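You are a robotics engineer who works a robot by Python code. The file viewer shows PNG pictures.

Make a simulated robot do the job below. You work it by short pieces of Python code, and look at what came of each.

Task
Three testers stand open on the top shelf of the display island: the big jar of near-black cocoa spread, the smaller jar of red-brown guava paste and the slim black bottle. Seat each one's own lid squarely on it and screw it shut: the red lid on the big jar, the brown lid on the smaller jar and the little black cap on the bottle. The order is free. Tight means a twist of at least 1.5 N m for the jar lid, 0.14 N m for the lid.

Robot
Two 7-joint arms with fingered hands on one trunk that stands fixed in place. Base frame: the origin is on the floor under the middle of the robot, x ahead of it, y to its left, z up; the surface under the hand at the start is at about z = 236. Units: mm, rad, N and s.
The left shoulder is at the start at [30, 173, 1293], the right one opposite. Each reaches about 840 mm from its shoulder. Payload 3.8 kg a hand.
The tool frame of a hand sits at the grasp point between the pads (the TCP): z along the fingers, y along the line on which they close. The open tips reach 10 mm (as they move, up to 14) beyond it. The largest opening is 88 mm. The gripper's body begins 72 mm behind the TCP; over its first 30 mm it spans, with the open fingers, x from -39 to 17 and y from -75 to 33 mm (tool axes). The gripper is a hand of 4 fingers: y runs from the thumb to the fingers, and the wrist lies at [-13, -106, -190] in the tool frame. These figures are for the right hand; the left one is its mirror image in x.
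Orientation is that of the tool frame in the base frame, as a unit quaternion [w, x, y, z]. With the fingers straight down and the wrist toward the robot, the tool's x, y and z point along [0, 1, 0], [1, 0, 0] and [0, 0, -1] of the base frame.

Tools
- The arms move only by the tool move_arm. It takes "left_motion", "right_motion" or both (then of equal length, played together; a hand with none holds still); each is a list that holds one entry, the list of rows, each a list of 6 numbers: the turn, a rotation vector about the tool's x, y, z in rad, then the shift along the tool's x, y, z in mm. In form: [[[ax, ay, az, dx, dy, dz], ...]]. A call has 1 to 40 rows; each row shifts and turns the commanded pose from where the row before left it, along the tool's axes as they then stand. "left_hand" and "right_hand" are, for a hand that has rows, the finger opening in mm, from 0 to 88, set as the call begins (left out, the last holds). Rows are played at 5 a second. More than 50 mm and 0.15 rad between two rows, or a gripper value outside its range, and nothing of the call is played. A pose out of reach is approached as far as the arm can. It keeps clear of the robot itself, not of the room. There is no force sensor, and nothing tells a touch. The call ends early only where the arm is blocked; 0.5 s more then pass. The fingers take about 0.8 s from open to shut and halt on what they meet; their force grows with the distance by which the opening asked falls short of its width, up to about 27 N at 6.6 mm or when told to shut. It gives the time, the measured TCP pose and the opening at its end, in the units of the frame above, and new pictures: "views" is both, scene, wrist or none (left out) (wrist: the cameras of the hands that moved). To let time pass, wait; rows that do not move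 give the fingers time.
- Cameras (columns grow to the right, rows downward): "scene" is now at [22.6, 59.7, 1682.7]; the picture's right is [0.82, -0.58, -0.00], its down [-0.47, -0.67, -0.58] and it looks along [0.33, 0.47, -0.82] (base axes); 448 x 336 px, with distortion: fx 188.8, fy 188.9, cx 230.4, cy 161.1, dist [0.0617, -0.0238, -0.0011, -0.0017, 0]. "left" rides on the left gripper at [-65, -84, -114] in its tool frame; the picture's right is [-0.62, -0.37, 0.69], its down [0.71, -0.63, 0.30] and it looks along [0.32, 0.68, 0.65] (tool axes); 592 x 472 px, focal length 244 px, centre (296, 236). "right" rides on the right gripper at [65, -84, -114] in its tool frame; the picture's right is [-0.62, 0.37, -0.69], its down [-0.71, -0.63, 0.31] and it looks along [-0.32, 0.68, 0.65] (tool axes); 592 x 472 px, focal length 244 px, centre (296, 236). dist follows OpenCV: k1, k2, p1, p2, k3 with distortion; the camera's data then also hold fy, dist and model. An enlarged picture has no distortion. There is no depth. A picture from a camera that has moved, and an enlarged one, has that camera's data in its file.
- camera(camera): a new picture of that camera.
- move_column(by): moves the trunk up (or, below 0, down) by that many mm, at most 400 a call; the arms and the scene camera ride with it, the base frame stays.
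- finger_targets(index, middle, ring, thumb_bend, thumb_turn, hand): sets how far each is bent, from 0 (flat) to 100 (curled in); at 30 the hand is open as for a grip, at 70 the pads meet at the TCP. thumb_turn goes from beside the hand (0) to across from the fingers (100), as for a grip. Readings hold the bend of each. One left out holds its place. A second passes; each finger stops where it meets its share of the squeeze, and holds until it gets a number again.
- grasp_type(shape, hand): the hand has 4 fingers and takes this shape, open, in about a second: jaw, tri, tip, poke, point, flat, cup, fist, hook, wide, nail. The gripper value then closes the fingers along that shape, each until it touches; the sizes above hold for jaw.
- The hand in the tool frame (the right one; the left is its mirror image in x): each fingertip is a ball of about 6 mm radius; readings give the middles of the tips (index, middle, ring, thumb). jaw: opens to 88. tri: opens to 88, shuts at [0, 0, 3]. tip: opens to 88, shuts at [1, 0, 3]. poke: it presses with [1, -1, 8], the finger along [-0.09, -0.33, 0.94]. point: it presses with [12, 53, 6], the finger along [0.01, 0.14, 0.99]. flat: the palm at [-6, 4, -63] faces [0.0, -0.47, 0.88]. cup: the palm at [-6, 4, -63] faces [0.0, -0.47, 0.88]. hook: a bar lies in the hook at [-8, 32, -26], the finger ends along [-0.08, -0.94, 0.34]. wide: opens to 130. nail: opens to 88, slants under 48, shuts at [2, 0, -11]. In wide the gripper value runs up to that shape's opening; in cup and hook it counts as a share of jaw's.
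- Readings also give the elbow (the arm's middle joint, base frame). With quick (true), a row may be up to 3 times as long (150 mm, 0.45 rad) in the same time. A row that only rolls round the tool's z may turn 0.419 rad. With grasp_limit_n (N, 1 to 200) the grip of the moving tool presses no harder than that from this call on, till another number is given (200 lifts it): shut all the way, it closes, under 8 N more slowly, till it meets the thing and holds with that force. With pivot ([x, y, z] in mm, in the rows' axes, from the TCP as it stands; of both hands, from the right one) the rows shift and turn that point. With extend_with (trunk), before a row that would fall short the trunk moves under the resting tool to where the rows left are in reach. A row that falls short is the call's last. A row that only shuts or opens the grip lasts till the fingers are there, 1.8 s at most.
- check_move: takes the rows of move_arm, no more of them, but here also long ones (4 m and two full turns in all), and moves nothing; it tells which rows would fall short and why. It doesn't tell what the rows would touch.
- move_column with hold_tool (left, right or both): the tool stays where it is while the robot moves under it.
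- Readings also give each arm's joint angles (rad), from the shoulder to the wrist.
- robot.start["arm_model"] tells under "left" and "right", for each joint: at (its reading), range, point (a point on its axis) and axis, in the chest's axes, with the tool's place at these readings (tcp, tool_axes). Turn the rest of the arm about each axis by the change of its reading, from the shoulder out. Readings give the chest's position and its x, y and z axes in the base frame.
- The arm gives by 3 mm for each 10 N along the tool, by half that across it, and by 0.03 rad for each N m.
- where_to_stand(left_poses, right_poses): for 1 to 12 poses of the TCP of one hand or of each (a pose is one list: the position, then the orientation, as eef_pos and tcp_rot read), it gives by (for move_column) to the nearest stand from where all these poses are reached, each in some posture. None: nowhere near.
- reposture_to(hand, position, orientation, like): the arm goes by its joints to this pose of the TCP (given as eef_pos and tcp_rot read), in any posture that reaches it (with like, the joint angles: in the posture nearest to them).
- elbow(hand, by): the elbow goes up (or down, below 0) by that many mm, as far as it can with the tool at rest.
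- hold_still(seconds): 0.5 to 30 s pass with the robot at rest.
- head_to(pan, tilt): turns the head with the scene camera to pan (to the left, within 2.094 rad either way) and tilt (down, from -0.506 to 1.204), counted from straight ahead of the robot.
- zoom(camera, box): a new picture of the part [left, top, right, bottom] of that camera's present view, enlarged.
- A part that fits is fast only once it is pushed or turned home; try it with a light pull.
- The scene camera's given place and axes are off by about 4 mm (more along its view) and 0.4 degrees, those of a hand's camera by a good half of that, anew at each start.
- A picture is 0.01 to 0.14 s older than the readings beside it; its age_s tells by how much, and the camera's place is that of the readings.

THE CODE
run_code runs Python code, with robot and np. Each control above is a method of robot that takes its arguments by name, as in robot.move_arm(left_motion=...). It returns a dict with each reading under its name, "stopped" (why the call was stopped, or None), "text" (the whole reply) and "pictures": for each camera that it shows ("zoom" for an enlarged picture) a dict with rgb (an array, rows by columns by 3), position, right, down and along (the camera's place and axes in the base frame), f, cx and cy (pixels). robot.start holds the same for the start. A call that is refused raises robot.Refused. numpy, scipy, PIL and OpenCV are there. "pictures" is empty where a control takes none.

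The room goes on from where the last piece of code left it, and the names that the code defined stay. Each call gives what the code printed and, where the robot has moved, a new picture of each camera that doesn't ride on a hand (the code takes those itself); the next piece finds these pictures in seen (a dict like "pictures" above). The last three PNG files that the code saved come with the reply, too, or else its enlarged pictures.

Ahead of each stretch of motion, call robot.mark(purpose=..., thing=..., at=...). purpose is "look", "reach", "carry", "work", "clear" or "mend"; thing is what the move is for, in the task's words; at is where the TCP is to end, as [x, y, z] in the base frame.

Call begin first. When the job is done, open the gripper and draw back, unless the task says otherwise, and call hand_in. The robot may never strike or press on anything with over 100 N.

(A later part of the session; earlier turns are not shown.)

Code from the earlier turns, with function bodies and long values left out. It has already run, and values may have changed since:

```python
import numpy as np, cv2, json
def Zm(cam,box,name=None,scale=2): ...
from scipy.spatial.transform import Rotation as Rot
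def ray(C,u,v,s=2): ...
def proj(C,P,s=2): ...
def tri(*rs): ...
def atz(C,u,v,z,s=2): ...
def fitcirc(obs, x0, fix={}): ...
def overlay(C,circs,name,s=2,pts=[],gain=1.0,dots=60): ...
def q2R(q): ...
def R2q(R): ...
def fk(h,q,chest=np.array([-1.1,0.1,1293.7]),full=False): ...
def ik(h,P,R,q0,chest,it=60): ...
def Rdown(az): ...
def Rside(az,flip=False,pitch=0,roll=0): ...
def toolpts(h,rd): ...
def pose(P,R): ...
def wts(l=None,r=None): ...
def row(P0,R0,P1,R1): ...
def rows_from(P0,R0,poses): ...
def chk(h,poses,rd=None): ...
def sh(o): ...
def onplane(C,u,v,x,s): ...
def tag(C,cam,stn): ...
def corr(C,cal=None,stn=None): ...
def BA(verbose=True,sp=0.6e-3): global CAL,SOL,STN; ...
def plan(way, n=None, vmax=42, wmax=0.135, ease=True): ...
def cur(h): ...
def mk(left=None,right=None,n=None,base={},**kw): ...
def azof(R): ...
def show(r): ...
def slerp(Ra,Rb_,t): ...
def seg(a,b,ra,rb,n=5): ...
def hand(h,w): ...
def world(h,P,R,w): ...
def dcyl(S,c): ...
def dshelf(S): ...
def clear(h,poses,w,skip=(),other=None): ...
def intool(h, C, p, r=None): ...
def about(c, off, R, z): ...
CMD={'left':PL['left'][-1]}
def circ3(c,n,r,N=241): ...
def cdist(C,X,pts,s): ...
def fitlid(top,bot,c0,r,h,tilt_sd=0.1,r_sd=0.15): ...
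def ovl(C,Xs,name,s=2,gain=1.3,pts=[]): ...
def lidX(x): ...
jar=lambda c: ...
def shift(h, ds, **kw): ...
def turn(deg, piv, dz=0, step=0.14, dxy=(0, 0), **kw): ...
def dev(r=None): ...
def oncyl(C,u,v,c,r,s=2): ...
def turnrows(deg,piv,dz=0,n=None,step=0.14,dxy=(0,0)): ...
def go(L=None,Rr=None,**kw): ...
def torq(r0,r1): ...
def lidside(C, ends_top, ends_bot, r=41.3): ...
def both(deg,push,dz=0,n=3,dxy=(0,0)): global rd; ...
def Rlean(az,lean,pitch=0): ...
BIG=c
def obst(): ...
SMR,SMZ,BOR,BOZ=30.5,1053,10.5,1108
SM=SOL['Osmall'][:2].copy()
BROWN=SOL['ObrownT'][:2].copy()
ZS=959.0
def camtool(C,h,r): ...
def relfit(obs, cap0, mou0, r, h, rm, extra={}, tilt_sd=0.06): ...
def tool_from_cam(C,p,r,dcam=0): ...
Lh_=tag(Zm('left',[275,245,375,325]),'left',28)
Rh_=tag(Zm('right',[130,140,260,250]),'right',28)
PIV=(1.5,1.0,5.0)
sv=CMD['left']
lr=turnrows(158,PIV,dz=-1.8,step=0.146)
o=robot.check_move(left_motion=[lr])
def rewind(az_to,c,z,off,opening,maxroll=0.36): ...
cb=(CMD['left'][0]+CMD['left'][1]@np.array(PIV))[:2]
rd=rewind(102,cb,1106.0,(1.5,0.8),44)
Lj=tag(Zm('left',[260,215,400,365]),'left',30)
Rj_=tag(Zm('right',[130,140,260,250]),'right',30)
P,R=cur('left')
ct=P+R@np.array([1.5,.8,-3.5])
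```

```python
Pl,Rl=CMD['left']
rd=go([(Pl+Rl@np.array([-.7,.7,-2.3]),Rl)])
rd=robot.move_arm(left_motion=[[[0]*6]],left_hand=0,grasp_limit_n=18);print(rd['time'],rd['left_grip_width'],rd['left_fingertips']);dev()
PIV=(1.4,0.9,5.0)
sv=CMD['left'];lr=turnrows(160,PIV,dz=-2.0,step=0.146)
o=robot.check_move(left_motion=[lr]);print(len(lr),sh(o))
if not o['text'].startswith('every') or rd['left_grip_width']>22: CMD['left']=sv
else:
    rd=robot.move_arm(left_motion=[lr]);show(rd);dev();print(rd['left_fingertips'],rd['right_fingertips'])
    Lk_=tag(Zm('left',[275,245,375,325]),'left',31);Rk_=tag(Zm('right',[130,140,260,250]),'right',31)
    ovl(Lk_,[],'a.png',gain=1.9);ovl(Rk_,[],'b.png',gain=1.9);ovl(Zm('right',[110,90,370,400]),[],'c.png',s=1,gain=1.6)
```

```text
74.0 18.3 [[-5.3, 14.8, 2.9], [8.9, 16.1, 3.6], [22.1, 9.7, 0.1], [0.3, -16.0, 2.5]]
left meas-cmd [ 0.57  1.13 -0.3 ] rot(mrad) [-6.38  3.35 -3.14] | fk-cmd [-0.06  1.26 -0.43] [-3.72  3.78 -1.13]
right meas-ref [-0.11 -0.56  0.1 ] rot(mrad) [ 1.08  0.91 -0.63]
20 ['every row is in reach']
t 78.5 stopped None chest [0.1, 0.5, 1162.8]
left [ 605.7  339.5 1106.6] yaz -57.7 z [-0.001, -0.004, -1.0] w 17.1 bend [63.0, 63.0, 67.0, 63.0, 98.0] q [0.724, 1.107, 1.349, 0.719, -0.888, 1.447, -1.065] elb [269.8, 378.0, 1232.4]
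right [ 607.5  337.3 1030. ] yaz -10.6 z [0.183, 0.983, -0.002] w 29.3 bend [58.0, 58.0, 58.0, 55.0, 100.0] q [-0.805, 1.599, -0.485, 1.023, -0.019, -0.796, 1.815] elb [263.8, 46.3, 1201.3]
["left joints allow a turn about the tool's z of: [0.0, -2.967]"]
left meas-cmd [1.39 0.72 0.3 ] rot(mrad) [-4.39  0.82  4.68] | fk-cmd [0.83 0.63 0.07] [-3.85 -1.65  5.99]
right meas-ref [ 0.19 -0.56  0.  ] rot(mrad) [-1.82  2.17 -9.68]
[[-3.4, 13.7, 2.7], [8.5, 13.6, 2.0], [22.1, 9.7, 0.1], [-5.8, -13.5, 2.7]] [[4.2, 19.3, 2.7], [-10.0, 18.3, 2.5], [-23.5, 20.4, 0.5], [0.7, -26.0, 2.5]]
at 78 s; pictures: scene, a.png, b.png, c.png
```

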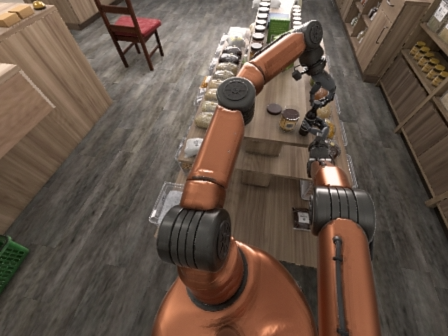

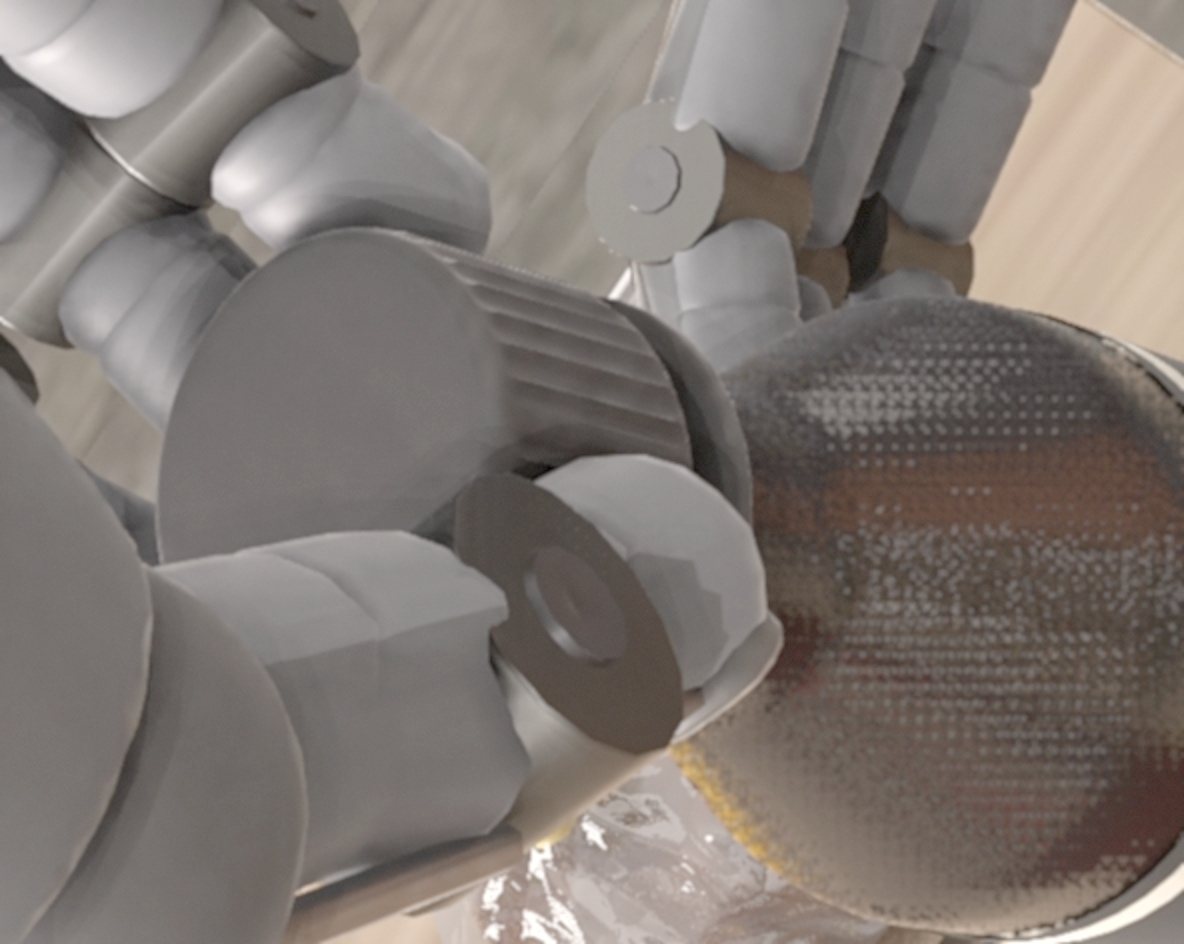

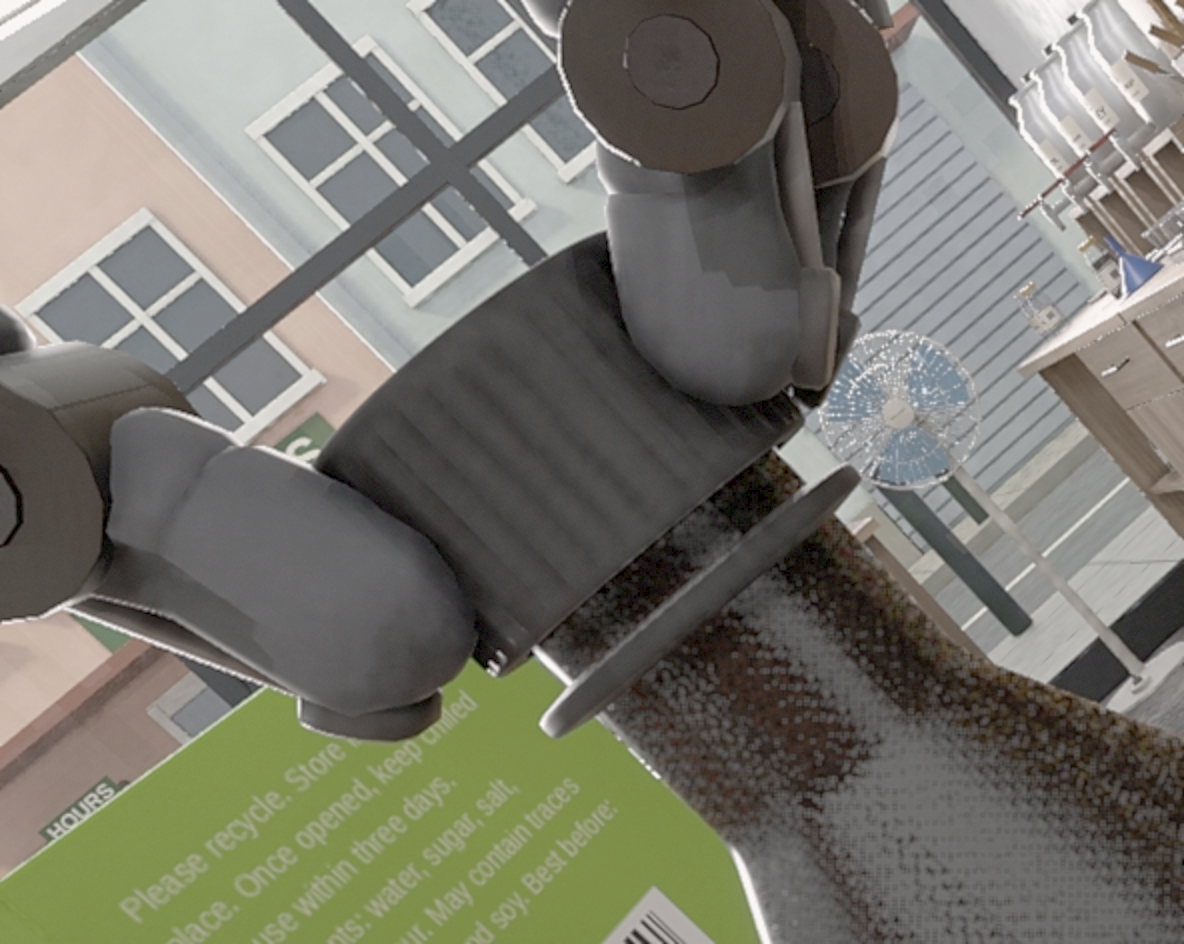

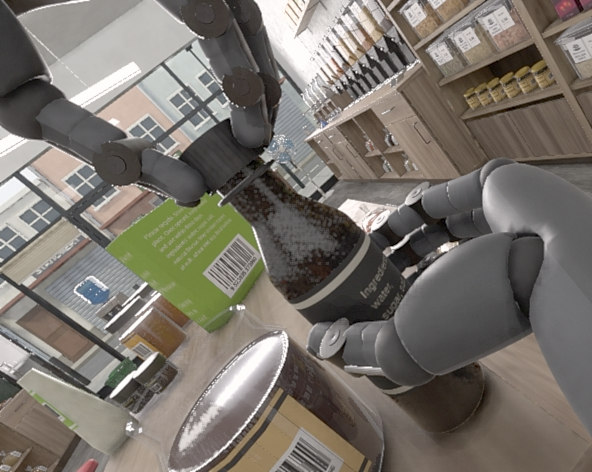

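```python
BO=np.array([607.8,340.0]);BOR,BOZ=13.2,1111
def obst():
    return {'big':[(*BIG,45,ZS,1056),(*BIG,42,ZS,1079)],'small':[(*SM,36,ZS,1035),(*SM,SMR,ZS,SMZ)],'bottle':[(*BO,20.5,ZS,1060),(*BO,BOR,ZS,BOZ)]}
shL=np.array(rd['chest position'])+[29.7,173.5,0];shR=np.array(rd['chest position'])+[29.7,-173.5,0]
for az in (0,6,12,18):
    R=Rside(az,True);P=np.r_[SM,998]-11*R[:,2];W=P+R@np.array([-13,-106,-190])
    print('smF',az,int(np.linalg.norm(W-shR)),{k:v[:2] for k,v in clear('right',[(P,R)],84).items()})
for az in (0,20,40,60):
    R=Rdown(az);P=np.r_[BROWN,970];W=P+R@np.array([13,-106,-190])
    print('brown',az,int(np.linalg.norm(W-shL)),{k:v[:2] for k,v in clear('left',[(P,R)],86).items()})
WT=np.array([-13,-106,-190.])
Pr,Rr=CMD['right'];Rf_=Rside(12,True);Pf=np.r_[SM,998]-11*Rf_[:,2]
Pr1=Pr-45*Rr[:,2];W1=Pr1+Rr@WT;Pf1=Pf-62*Rf_[:,2];Wf=Pf1+Rf_@WT
ax=Rr@np.array([0,.602,.7985])
rv=Rot.from_matrix(Rf_@Rr.T).as_rotvec();print(ax,rv)
for sg in (1,-1):
    print(sg,(Rot.from_rotvec(ax*sg*np.pi/2).as_matrix()@Rr)[:,2])
print(W1,Wf)
```

```text
smF 0 605 {'big': (88.0, 'fing'), 'small': (5.2, 'fing'), 'bottle': (18.6, 'thumb'), 'shelf': (21.0, 'palm')}
smF 6 596 {'big': (93.6, 'fing'), 'small': (5.2, 'fing'), 'bottle': (13.5, 'thumb'), 'shelf': (21.0, 'palm')}
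smF 12 591 {'big': (99.9, 'fing'), 'small': (5.2, 'fing'), 'bottle': (8.7, 'thumb'), 'shelf': (21.0, 'palm')}
smF 18 588 {'big': (104.6, 'fing'), 'small': (5.2, 'fing'), 'bottle': (4.2, 'thumb'), 'shelf': (21.1, 'palm')}
brown 0 587 {'big': (23.1, 'wrist'), 'small': (39.0, 'cam'), 'bottle': (109.6, 'cam'), 'shelf': (1.0, 'fing')}
brown 20 567 {'big': (32.6, 'wrist'), 'small': (18.7, 'cam'), 'bottle': (72.5, 'cam'), 'shelf': (1.0, 'fing')}
brown 40 561 {'big': (55.0, 'wrist'), 'small': (18.2, 'cam'), 'bottle': (43.2, 'cam'), 'shelf': (1.0, 'fing')}
brown 60 570 {'big': (84.6, 'wrist'), 'small': (20.0, 'cam'), 'bottle': (35.5, 'cam'), 'shelf': (1.0, 'fing')}
[ 0.73  0.68 -0.  ] [-2.18 -2.26  0.  ]
1 [0.58 0.54 0.6 ]
-1 [ 0.58  0.54 -0.6 ]
[ 462.12  124.83 1017.  ] [ 339.57  249.06 1011.  ]
at 78 s; pictures: none, as the robot has not moved
```

```python
Rf_=Rside(8,True);Pf=np.r_[SM,998]-11*Rf_[:,2];Pf1=Pf-60*Rf_[:,2];Wf=Pf1+Rf_@WT
def rolled(t,W):
    R=Rot.from_euler('z',2*t,degrees=True).as_matrix()@Rot.from_rotvec(-ax*np.pi*t).as_matrix()@Rr
    return (np.array(W)-R@WT,R)
Rw=[(Pr-42*Rr[:,2],Rr),rolled(.2,[425,115,1026]),rolled(.5,[370,165,1036]),rolled(.8,[330,222,1024]),(Pf1,Rf_)]
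Pl,Rl=CMD['left'];AZB=45
Lw=[(Pl+[0,0,36],Rdown(-52)),(np.array([604,410,1150.]),Rdown(-15)),(np.array([603,490,1105.]),Rdown(25)),(about(BROWN,(4,0),Rdown(AZB),1030),Rdown(AZB))]
mv,PL=mk(Lw,Rw,base=CMD)
print(len(PL['left']))
for i in range(len(PL['left'])):
    cl=clear('left',[PL['left'][i]],86,other=[PL['right'][i]]);cr=clear('right',[PL['right'][i]],84)
    print(i,np.round(PL['left'][i][0]),min(cl.items(),key=lambda a:a[1][0]),'|',np.round(PL['right'][i][0]),min(cr.items(),key=lambda a:a[1][0]))
print(robot.check_move(**mv)['text'])
print(sh(robot.check_move(right_motion=[rows_from(*CMD['right'],PL['right']+[(Pf,Rf_)])])))
```

```text
31
0 [ 604.  339. 1119.] ('bottle', (28.1, 'fing', 0)) | [ 604.  314. 1030.] ('bottle', (26.4, 'fing', 0))
1 [ 604.  339. 1140.] ('bottle', (36.5, 'fing', 0)) | [ 598.  295. 1030.] ('bottle', (35.5, 'fing', 0))
2 [ 604.  339. 1143.] ('bottle', (38.3, 'fing', 0)) | [ 591.  292. 1029.] ('bottle', (34.8, 'fing', 0))
3 [ 604.  342. 1145.] ('bottle', (38.0, 'fing', 0)) | [ 584.  289. 1027.] ('bottle', (33.0, 'fing', 0))
4 [ 604.  346. 1146.] ('bottle', (37.0, 'fing', 0)) | [ 576.  288. 1025.] ('bottle', (30.7, 'fing', 0))
5 [ 604.  353. 1147.] ('bottle', (35.4, 'fing', 0)) | [ 569.  287. 1022.] ('bottle', (28.4, 'fing', 0))
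6 [ 604.  360. 1148.] ('bottle', (34.5, 'fing', 0)) | [ 562.  286. 1020.] ('bottle', (26.3, 'fing', 0))
7 [ 604.  368. 1149.] ('bottle', (34.8, 'fing', 0)) | [ 556.  286. 1018.] ('bottle', (24.6, 'fing', 0))
8 [ 604.  377. 1149.] ('bottle', (36.7, 'fing', 0)) | [ 550.  289. 1016.] ('bottle', (22.8, 'fing', 0))
9 [ 604.  386. 1150.] ('bottle', (40.4, 'fing', 0)) | [ 544.  292. 1015.] ('bottle', (21.7, 'fing', 0))
10 [ 604.  395. 1150.] ('bottle', (45.6, 'fing', 0)) | [ 539.  297. 1013.] ('bottle', (21.8, 'fing', 0))
11 [ 604.  403. 1150.] ('bottle', (52.0, 'fing', 0)) | [ 533.  302. 1012.] ('bottle', (21.2, 'fing', 0))
12 [ 604.  410. 1150.] ('bottle', (58.8, 'fing', 0)) | [ 528.  308. 1010.] ('bottle', (22.4, 'fing', 0))
13 [ 604.  417. 1150.] ('bottle', (65.7, 'fing', 0)) | [ 524.  314. 1009.] ('bottle', (23.3, 'fing', 0))
14 [ 604.  424. 1148.] ('bottle', (73.0, 'fing', 0)) | [ 519.  319. 1008.] ('bottle', (25.4, 'fing', 0))
15 [ 604.  432. 1146.] ('bottle', (80.6, 'fing', 0)) | [ 516.  324. 1006.] ('small', (28.9, 'fing', 0))
16 [ 604.  439. 1143.] ('small', (82.1, 'thumb', 0)) | [ 512.  329. 1005.] ('small', (26.8, 'fing', 0))
17 [ 604.  447. 1140.] ('small', (79.0, 'thumb', 0)) | [ 509.  333. 1003.] ('small', (25.9, 'fing', 0))
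18 [ 603.  455. 1135.] ('small', (75.6, 'thumb', 0)) | [ 506.  337. 1002.] ('small', (24.7, 'fing', 0))
19 [ 603.  462. 1131.] ('small', (71.9, 'thumb', 0)) | [ 503.  341. 1000.] ('small', (24.6, 'fing', 0))
20 [ 603.  469. 1126.] ('small', (67.9, 'thumb', 0)) | [500. 345. 999.] ('small', (25.5, 'fing', 0))
21 [ 603.  476. 1120.] ('small', (63.8, 'thumb', 0)) | [498. 350. 997.] ('small', (26.8, 'fing', 0))
22 [ 603.  482. 1114.] ('small', (59.6, 'thumb', 0)) | [496. 354. 997.] ('small', (27.6, 'fing', 0))
23 [ 603.  488. 1108.] ('small', (55.3, 'thumb', 0)) | [495. 359. 996.] ('shelf', (26.2, 'thumb', 0))
24 [ 603.  493. 1101.] ('small', (50.6, 'thumb', 0)) | [495. 364. 996.] ('shelf', (24.3, 'thumb', 0))
25 [ 603.  498. 1091.] ('small', (44.2, 'thumb', 0)) | [496. 370. 996.] ('shelf', (22.8, 'thumb', 0))
26 [ 604.  502. 1079.] ('small', (37.4, 'thumb', 0)) | [497. 376. 996.] ('shelf', (22.2, 'thumb', 0))
27 [ 604.  506. 1065.] ('small', (32.6, 'thumb', 0)) | [499. 382. 997.] ('shelf', (23.1, 'thumb', 0))
28 [ 605.  510. 1049.] ('small', (29.2, 'thumb', 0)) | [501. 389. 997.] ('shelf', (25.8, 'thumb', 0))
29 [ 605.  513. 1036.] ('small', (27.6, 'thumb', 0)) | [503. 395. 998.] ('shelf', (25.5, 'fing', 0))
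30 [ 606.  514. 1030.] ('small', (28.0, 'thumb', 0)) | [504. 398. 998.] ('shelf', (23.1, 'fing', 0))
every row is in reach
left fingertips at the last pose, as now bent (base frame): [[619.0, 522.0, 1027.0], [610.0, 532.0, 1027.0], [597.0, 539.0, 1030.0], [601.0, 501.0, 1028.0]]
right fingertips at the last pose, as now bent (base frame): [[505.0, 416.0, 993.0], [505.0, 416.0, 1008.0], [501.0, 417.0, 1021.0], [511.0, 372.0, 997.0]]
['every row is in reach']
at 78 s; pictures: scene
```

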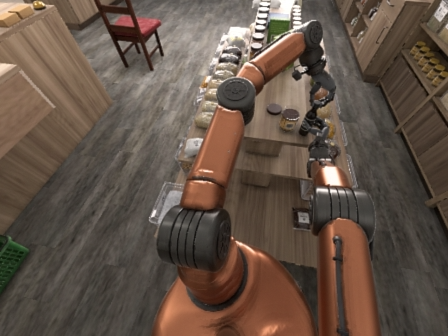

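```python
robot.mark(purpose='clear',thing='bottle',at=PL['left'][1][0].tolist())
rd=robot.move_arm(left_motion=[[[0]*6]],right_motion=[[[0]*6]],left_hand=86,right_hand=84);print(rd['time'],rd['left_grip_width'],rd['right_grip_width'])
ovl(Zm('right',[110,90,370,400]),[],'c.png',s=1,gain=1.6)
assert rd['left_grip_width']>60 and rd['right_grip_width']>65
robot.mark(purpose='reach',thing='brown lid and smaller jar',at=[*BROWN.tolist(),970])
rd=go(PL['left'],PL['right'],views='wrist');show(rd);dev();print(rd['left_fingertips'],rd['right_fingertips'])
Lm_=tag(rd['pictures']['left'],'left',32);Rm_=tag(rd['pictures']['right'],'right',32)
cs=[SOL['Osmall'],SOL['ObrownT'],np.r_[SM,1028,35.7],np.r_[BO,1110,12.9]]
overlay(corr(Lm_),cs,'a.png');overlay(corr(Rm_),cs,'b.png')
```

```text
80.0 84.8 80.8
t 86.7 stopped None chest [-0.1, 0.4, 1161.9]
left [ 607.2  514.7 1029.3] yaz 44.6 z [-0.001, -0.008, -1.0] w 84.8 bend [32.0, 31.0, 31.0, 22.0, 97.0] q [0.812, 0.894, 0.752, 1.086, -1.463, 0.88, 0.967] elb [231.9, 404.3, 1274.0]
right [505.2 396.5 999.6] yaz 97.5 z [0.991, 0.131, 0.001] w 80.8 bend [33.0, 32.0, 32.0, 35.0, 98.0] q [-1.264, 1.682, -0.63, 1.19, 0.429, -0.805, -1.342] elb [146.1, 129.5, 1203.1]
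["left joints allow a turn about the tool's z of: [1.047, -0.524]", "right joints allow a turn about the tool's z of: [1.047, -0.349]"]
left meas-cmd [ 1.51  0.23 -0.7 ] rot(mrad) [-8.16  1.21 -7.57] | fk-cmd [ 0.78 -1.07 -1.52] [-7.17  1.45 -7.66]
right meas-ref [ 0.73 -1.05  1.6 ] rot(mrad) [-4.13 -1.71 -8.  ]
[[-4.8, 46.9, 3.3], [10.3, 48.9, 2.7], [22.6, 48.4, 0.1], [0.1, -49.4, 1.6]] [[4.9, 45.6, 2.7], [-9.0, 48.3, 3.4], [-23.0, 47.9, 0.1], [0.2, -49.2, 1.8]]
at 87 s; pictures: scene, c.png, a.png, b.png
```

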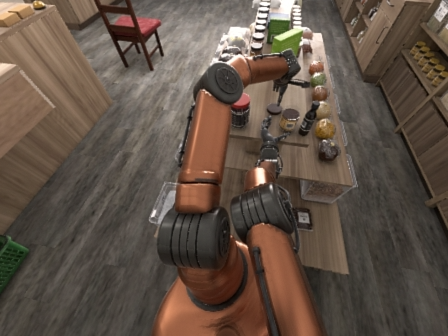

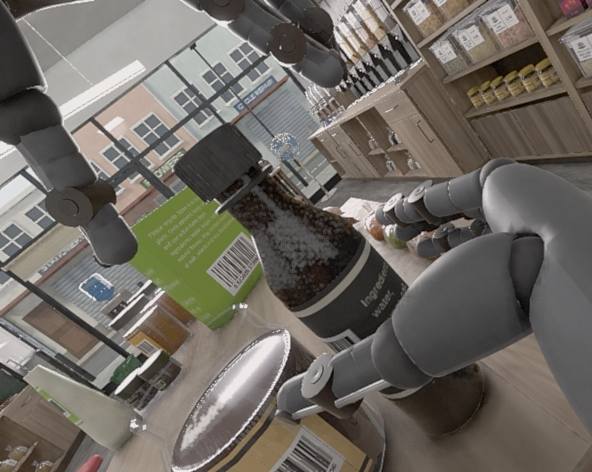

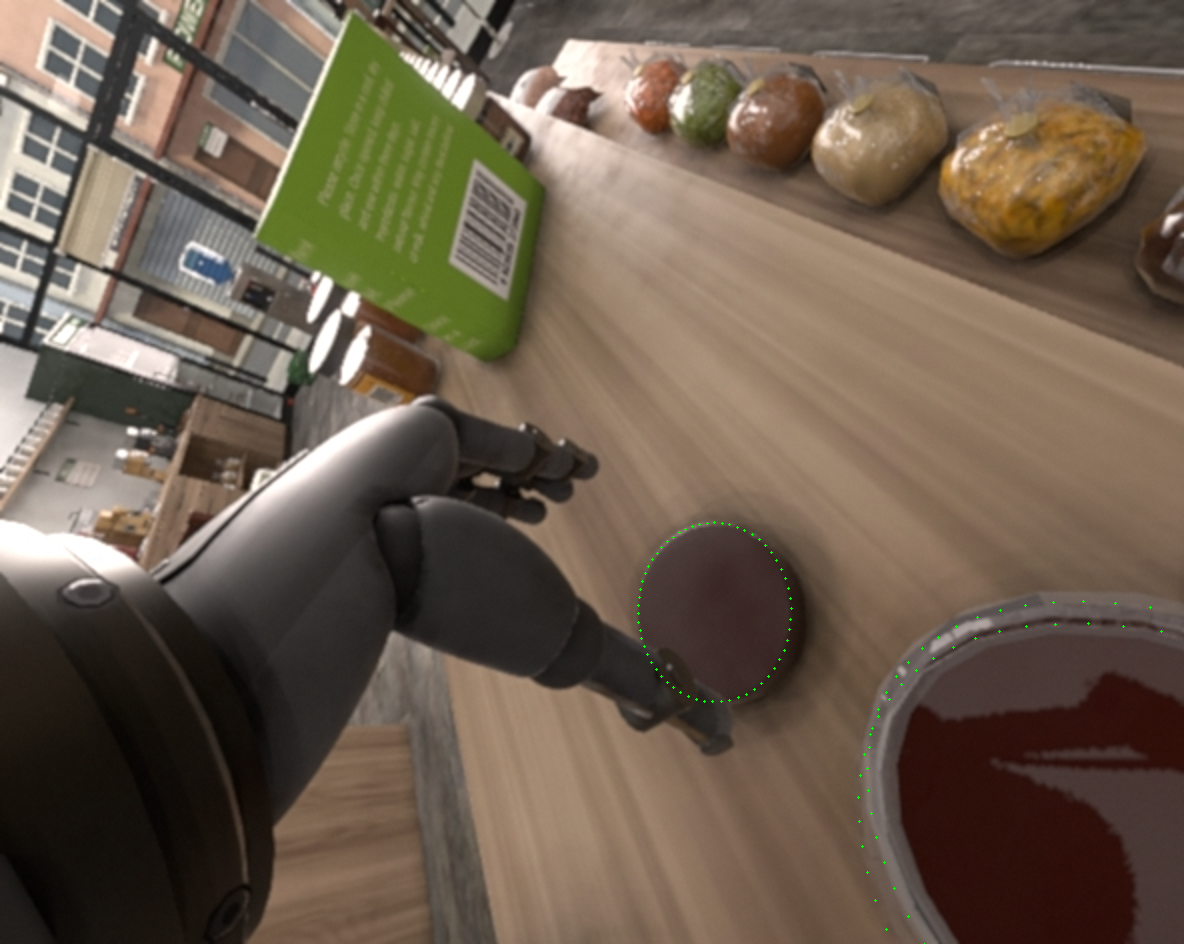

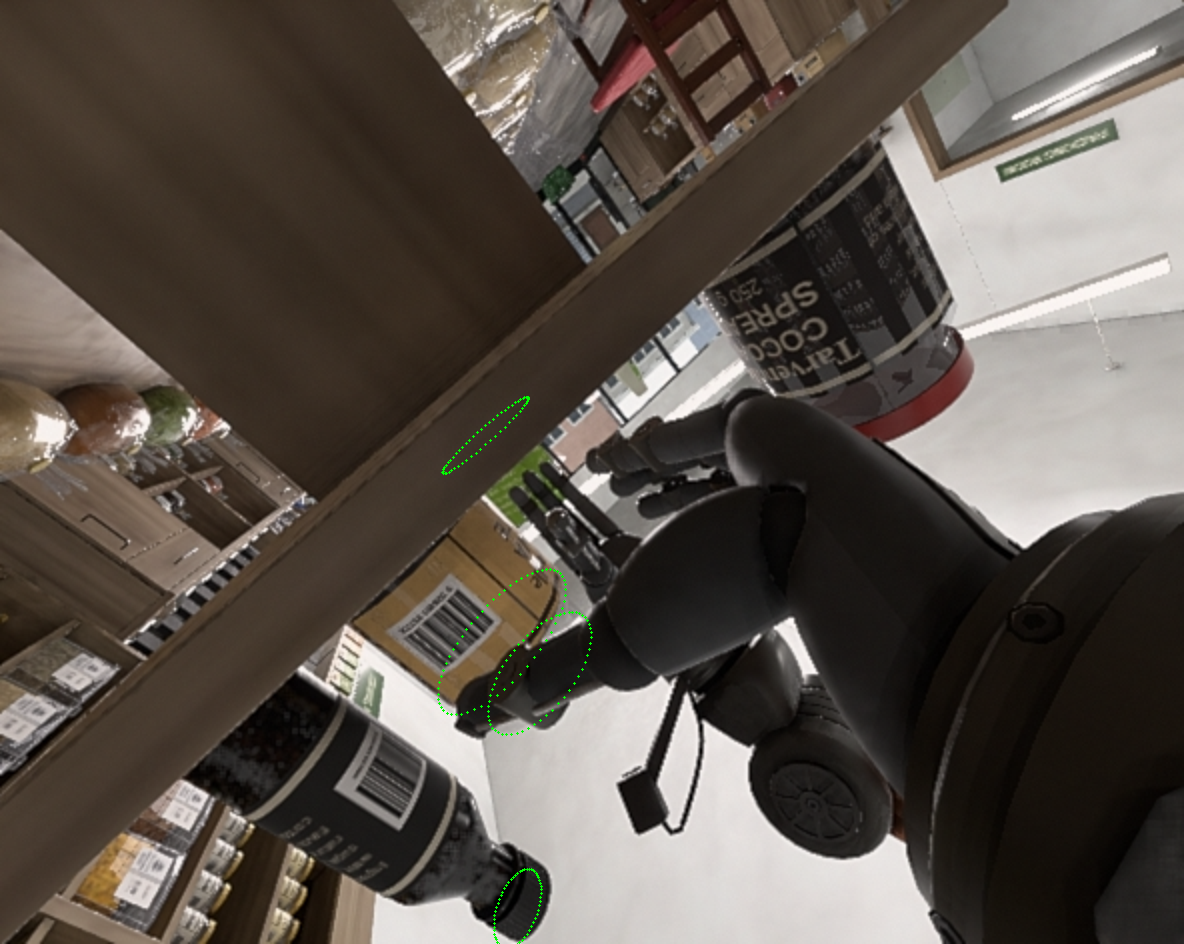

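```python
Ln_=tag(Zm('left',[300,245,420,365]),'left',32);Sn_=tag(Zm('scene',[255,92,335,150]),'scene',32);Rn_=tag(Zm('right',[70,230,330,472]),'right',32)
cs=[SOL['Osmall'],SOL['ObrownT'],np.r_[BROWN,ZS,33.7],np.r_[SM,1028,35.7],np.r_[SM,ZS+3,35.7],np.r_[BO,1110,12.9],np.r_[BO,1042,20.2],np.r_[BO,ZS+2,20.2]]
overlay(corr(Ln_),cs,'a.png',gain=1.6);overlay(corr(Sn_),cs,'b.png',gain=1.4,s=3);overlay(corr(Rn_),cs,'c.png',gain=1.6)
```

```text
at 87 s; pictures: a.png, b.png, c.png
```

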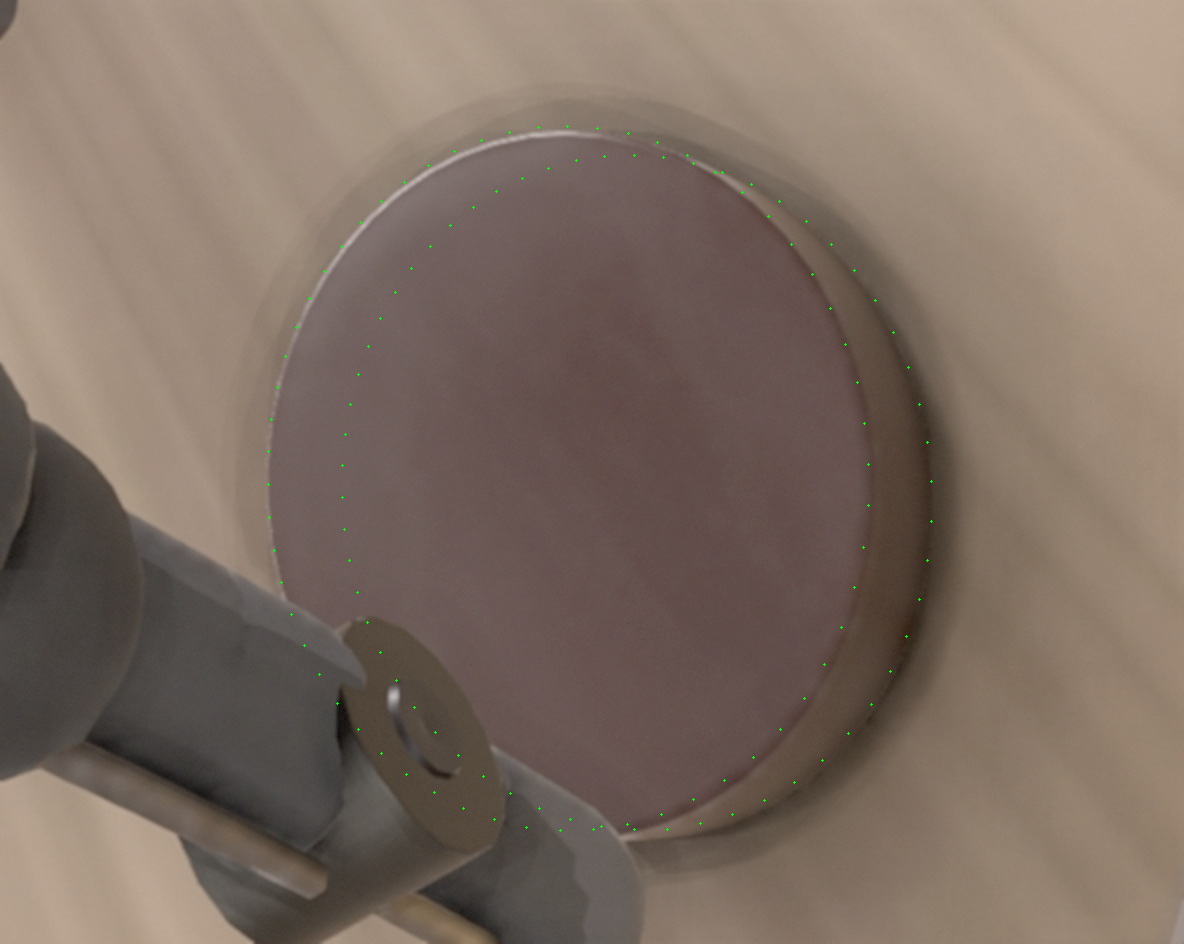

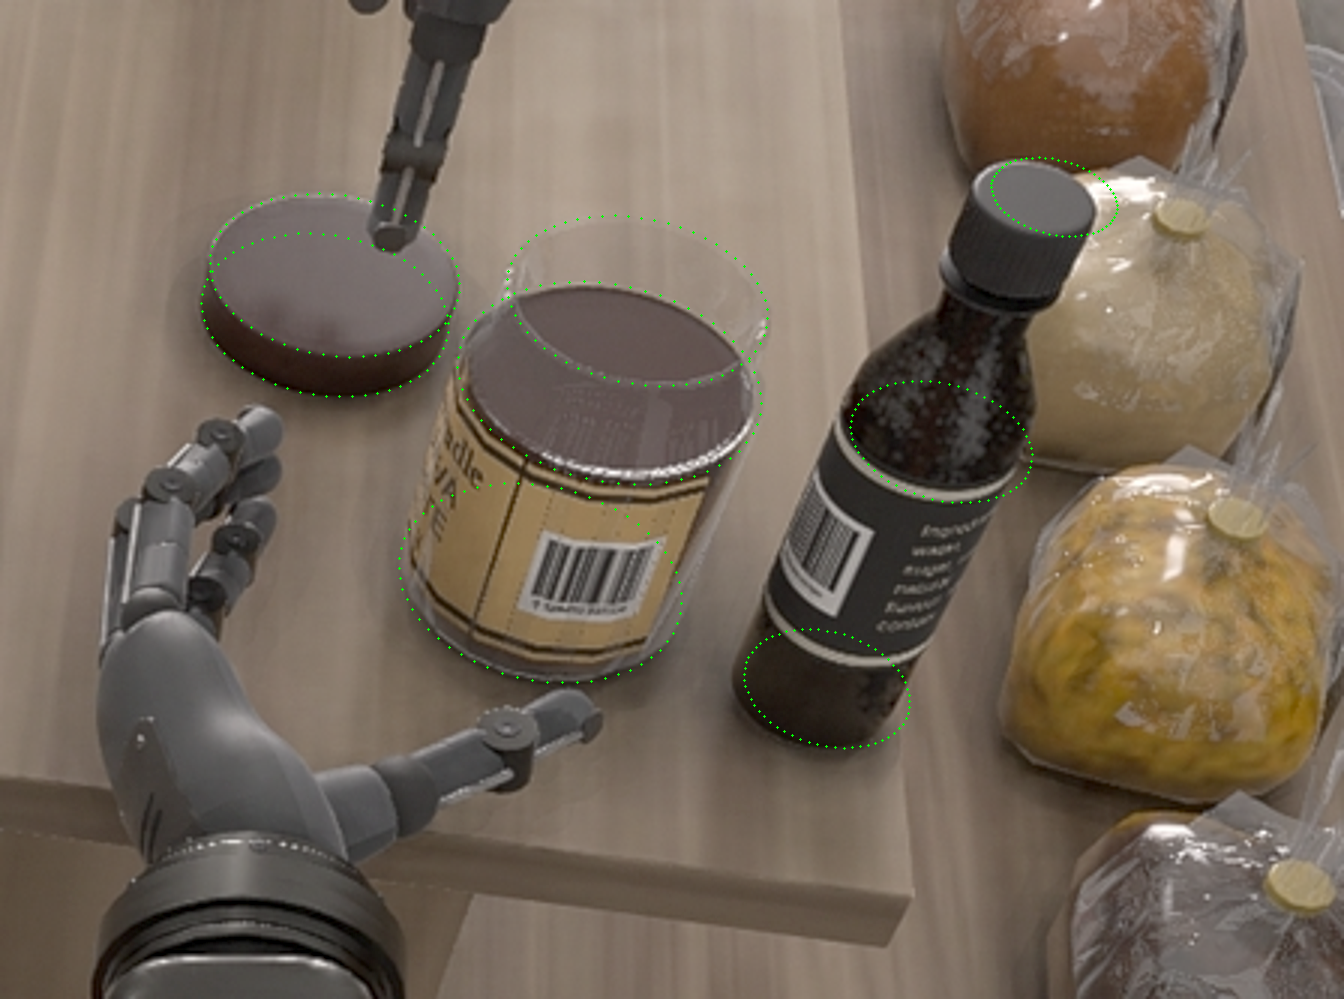

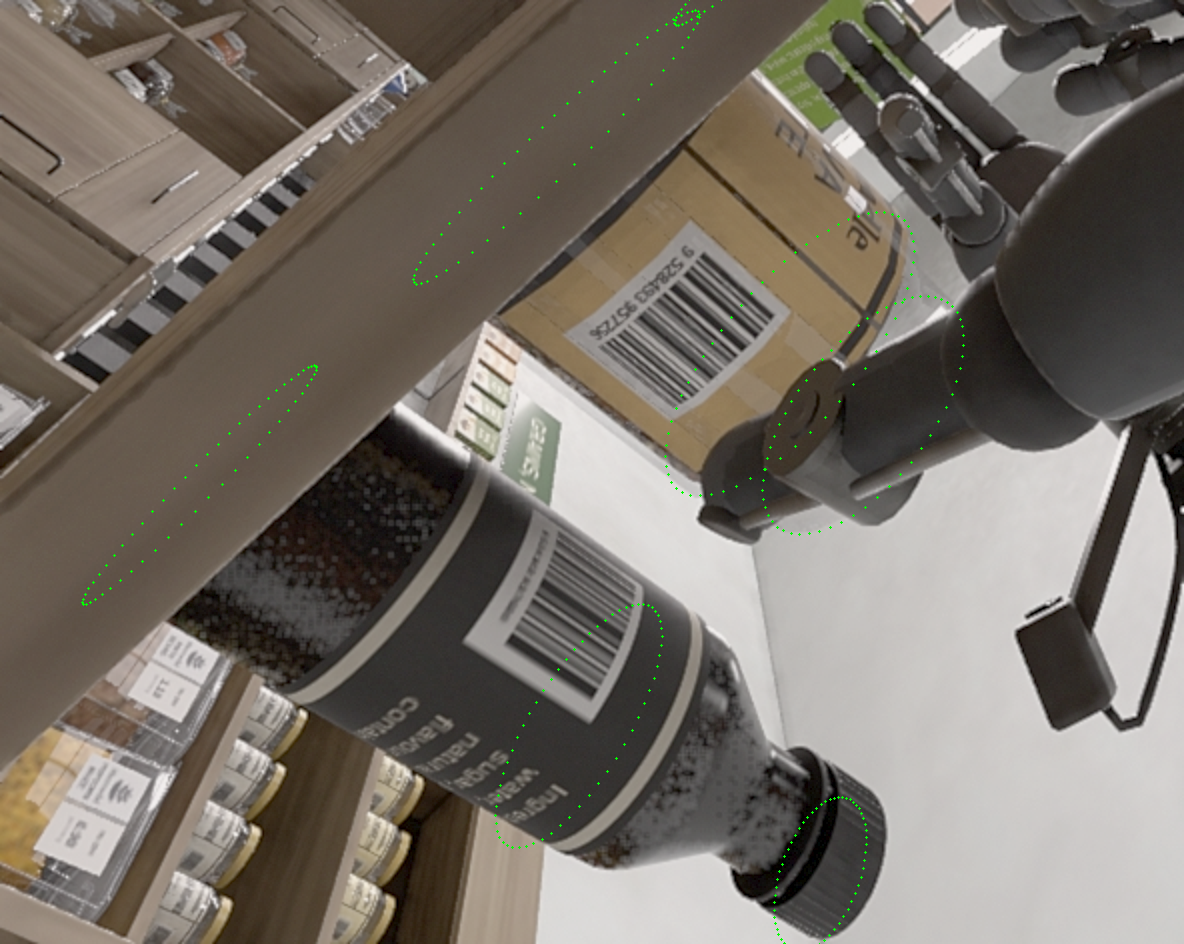

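```python
BO=np.array([604.8,341.3])
Rl=Rdown(AZB);Pl=about(BROWN+[-.2,.2],(4,-0.5),Rl,ZS+11.7)-[1.1,-.2,-.6]
Pr=Pf-[.5,-.7,1.0]
mv,PL=mk([(Pl+[0,0,25],Rl),(Pl,Rl)],[(Pr-28*Rf_[:,2],Rf_),(Pr,Rf_)],base=CMD,n=4)
print(clear('left',PL['left'],86,other=PL['right']),clear('right',PL['right'],84));o=robot.check_move(**mv);print(sh(o)[0])
assert o['text'].startswith('every')
rd=go(PL['left'],PL['right']);show(rd);dev()
Lo_=tag(Zm('left',[220,170,450,430]),'left',33);So_=tag(Zm('scene',[255,92,335,150]),'scene',33);Ro_=tag(Zm('right',[150,230,400,450]),'right',33)
cs=[SOL['ObrownT'],np.r_[BROWN,ZS,33.7],SOL['Osmall'],np.r_[SM,1028,35.7],np.r_[SM,ZS+3,35.7]]
overlay(corr(Lo_),cs[:2],'a.png',gain=1.6);overlay(corr(So_),cs,'b.png',gain=1.4,s=3);overlay(corr(Ro_),cs[2:4],'c.png',gain=1.6)
print(tool_from_cam(Lo_,SOL['ObrownT'][:3],rd),tool_from_cam(Ro_,SOL['Osmall'][:3],rd))
for h,k in (('left','ObrownT'),('right','Osmall')):
    P,R=cur(h);print(R.T@(SOL[k][:3]-P))
```

```text
{'big': (65.0, 'wrist', 3), 'small': (19.5, 'cam', 3), 'bottle': (33.6, 'cam', 3), 'shelf': (2.3, 'fing', 3), 'other': (11.9, 'thumb', 3)} {'big': (79.3, 'fing', 0), 'small': (5.3, 'thumb', 3), 'bottle': (9.3, 'thumb', 3), 'shelf': (20.0, 'palm', 2)}
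every row is in reach
t 87.8 stopped None chest [0.0, 0.4, 1161.9]
left [605.7 514.4 971.2] yaz 44.6 z [-0.001, -0.008, -1.0] w 84.8 bend [32.0, 31.0, 31.0, 22.0, 97.0] q [0.815, 0.963, 0.675, 1.11, -1.534, 0.784, 1.059] elb [237.1, 405.4, 1248.9]
right [563.1 406.4 996.2] yaz 97.5 z [0.991, 0.131, 0.001] w 80.8 bend [33.0, 32.0, 32.0, 35.0, 98.0] q [-1.089, 1.789, -0.67, 0.846, 0.394, -0.642, -1.37] elb [192.9, 109.5, 1161.6]
["left joints allow a turn about the tool's z of: [1.047, -0.873]", "right joints allow a turn about the tool's z of: [0.524, -1.047]"]
left meas-cmd [ 0.95 -0.82 -0.1 ] rot(mrad) [-8.16  1.21 -7.57] | fk-cmd [ 0.45  0.33 -0.09] [-4.18  2.16 -7.96]
right meas-ref [-0.29 -0.2  -0.8 ] rot(mrad) [-4.13 -1.71 -8.  ]
[ 4.67  0.54 -1.92] [-57.01   1.77  11.28]
[ 4.05  0.01 -1.46]
[-56.18  -0.76  11.78]
at 88 s; pictures: scene, a.png, b.png, c.png
```

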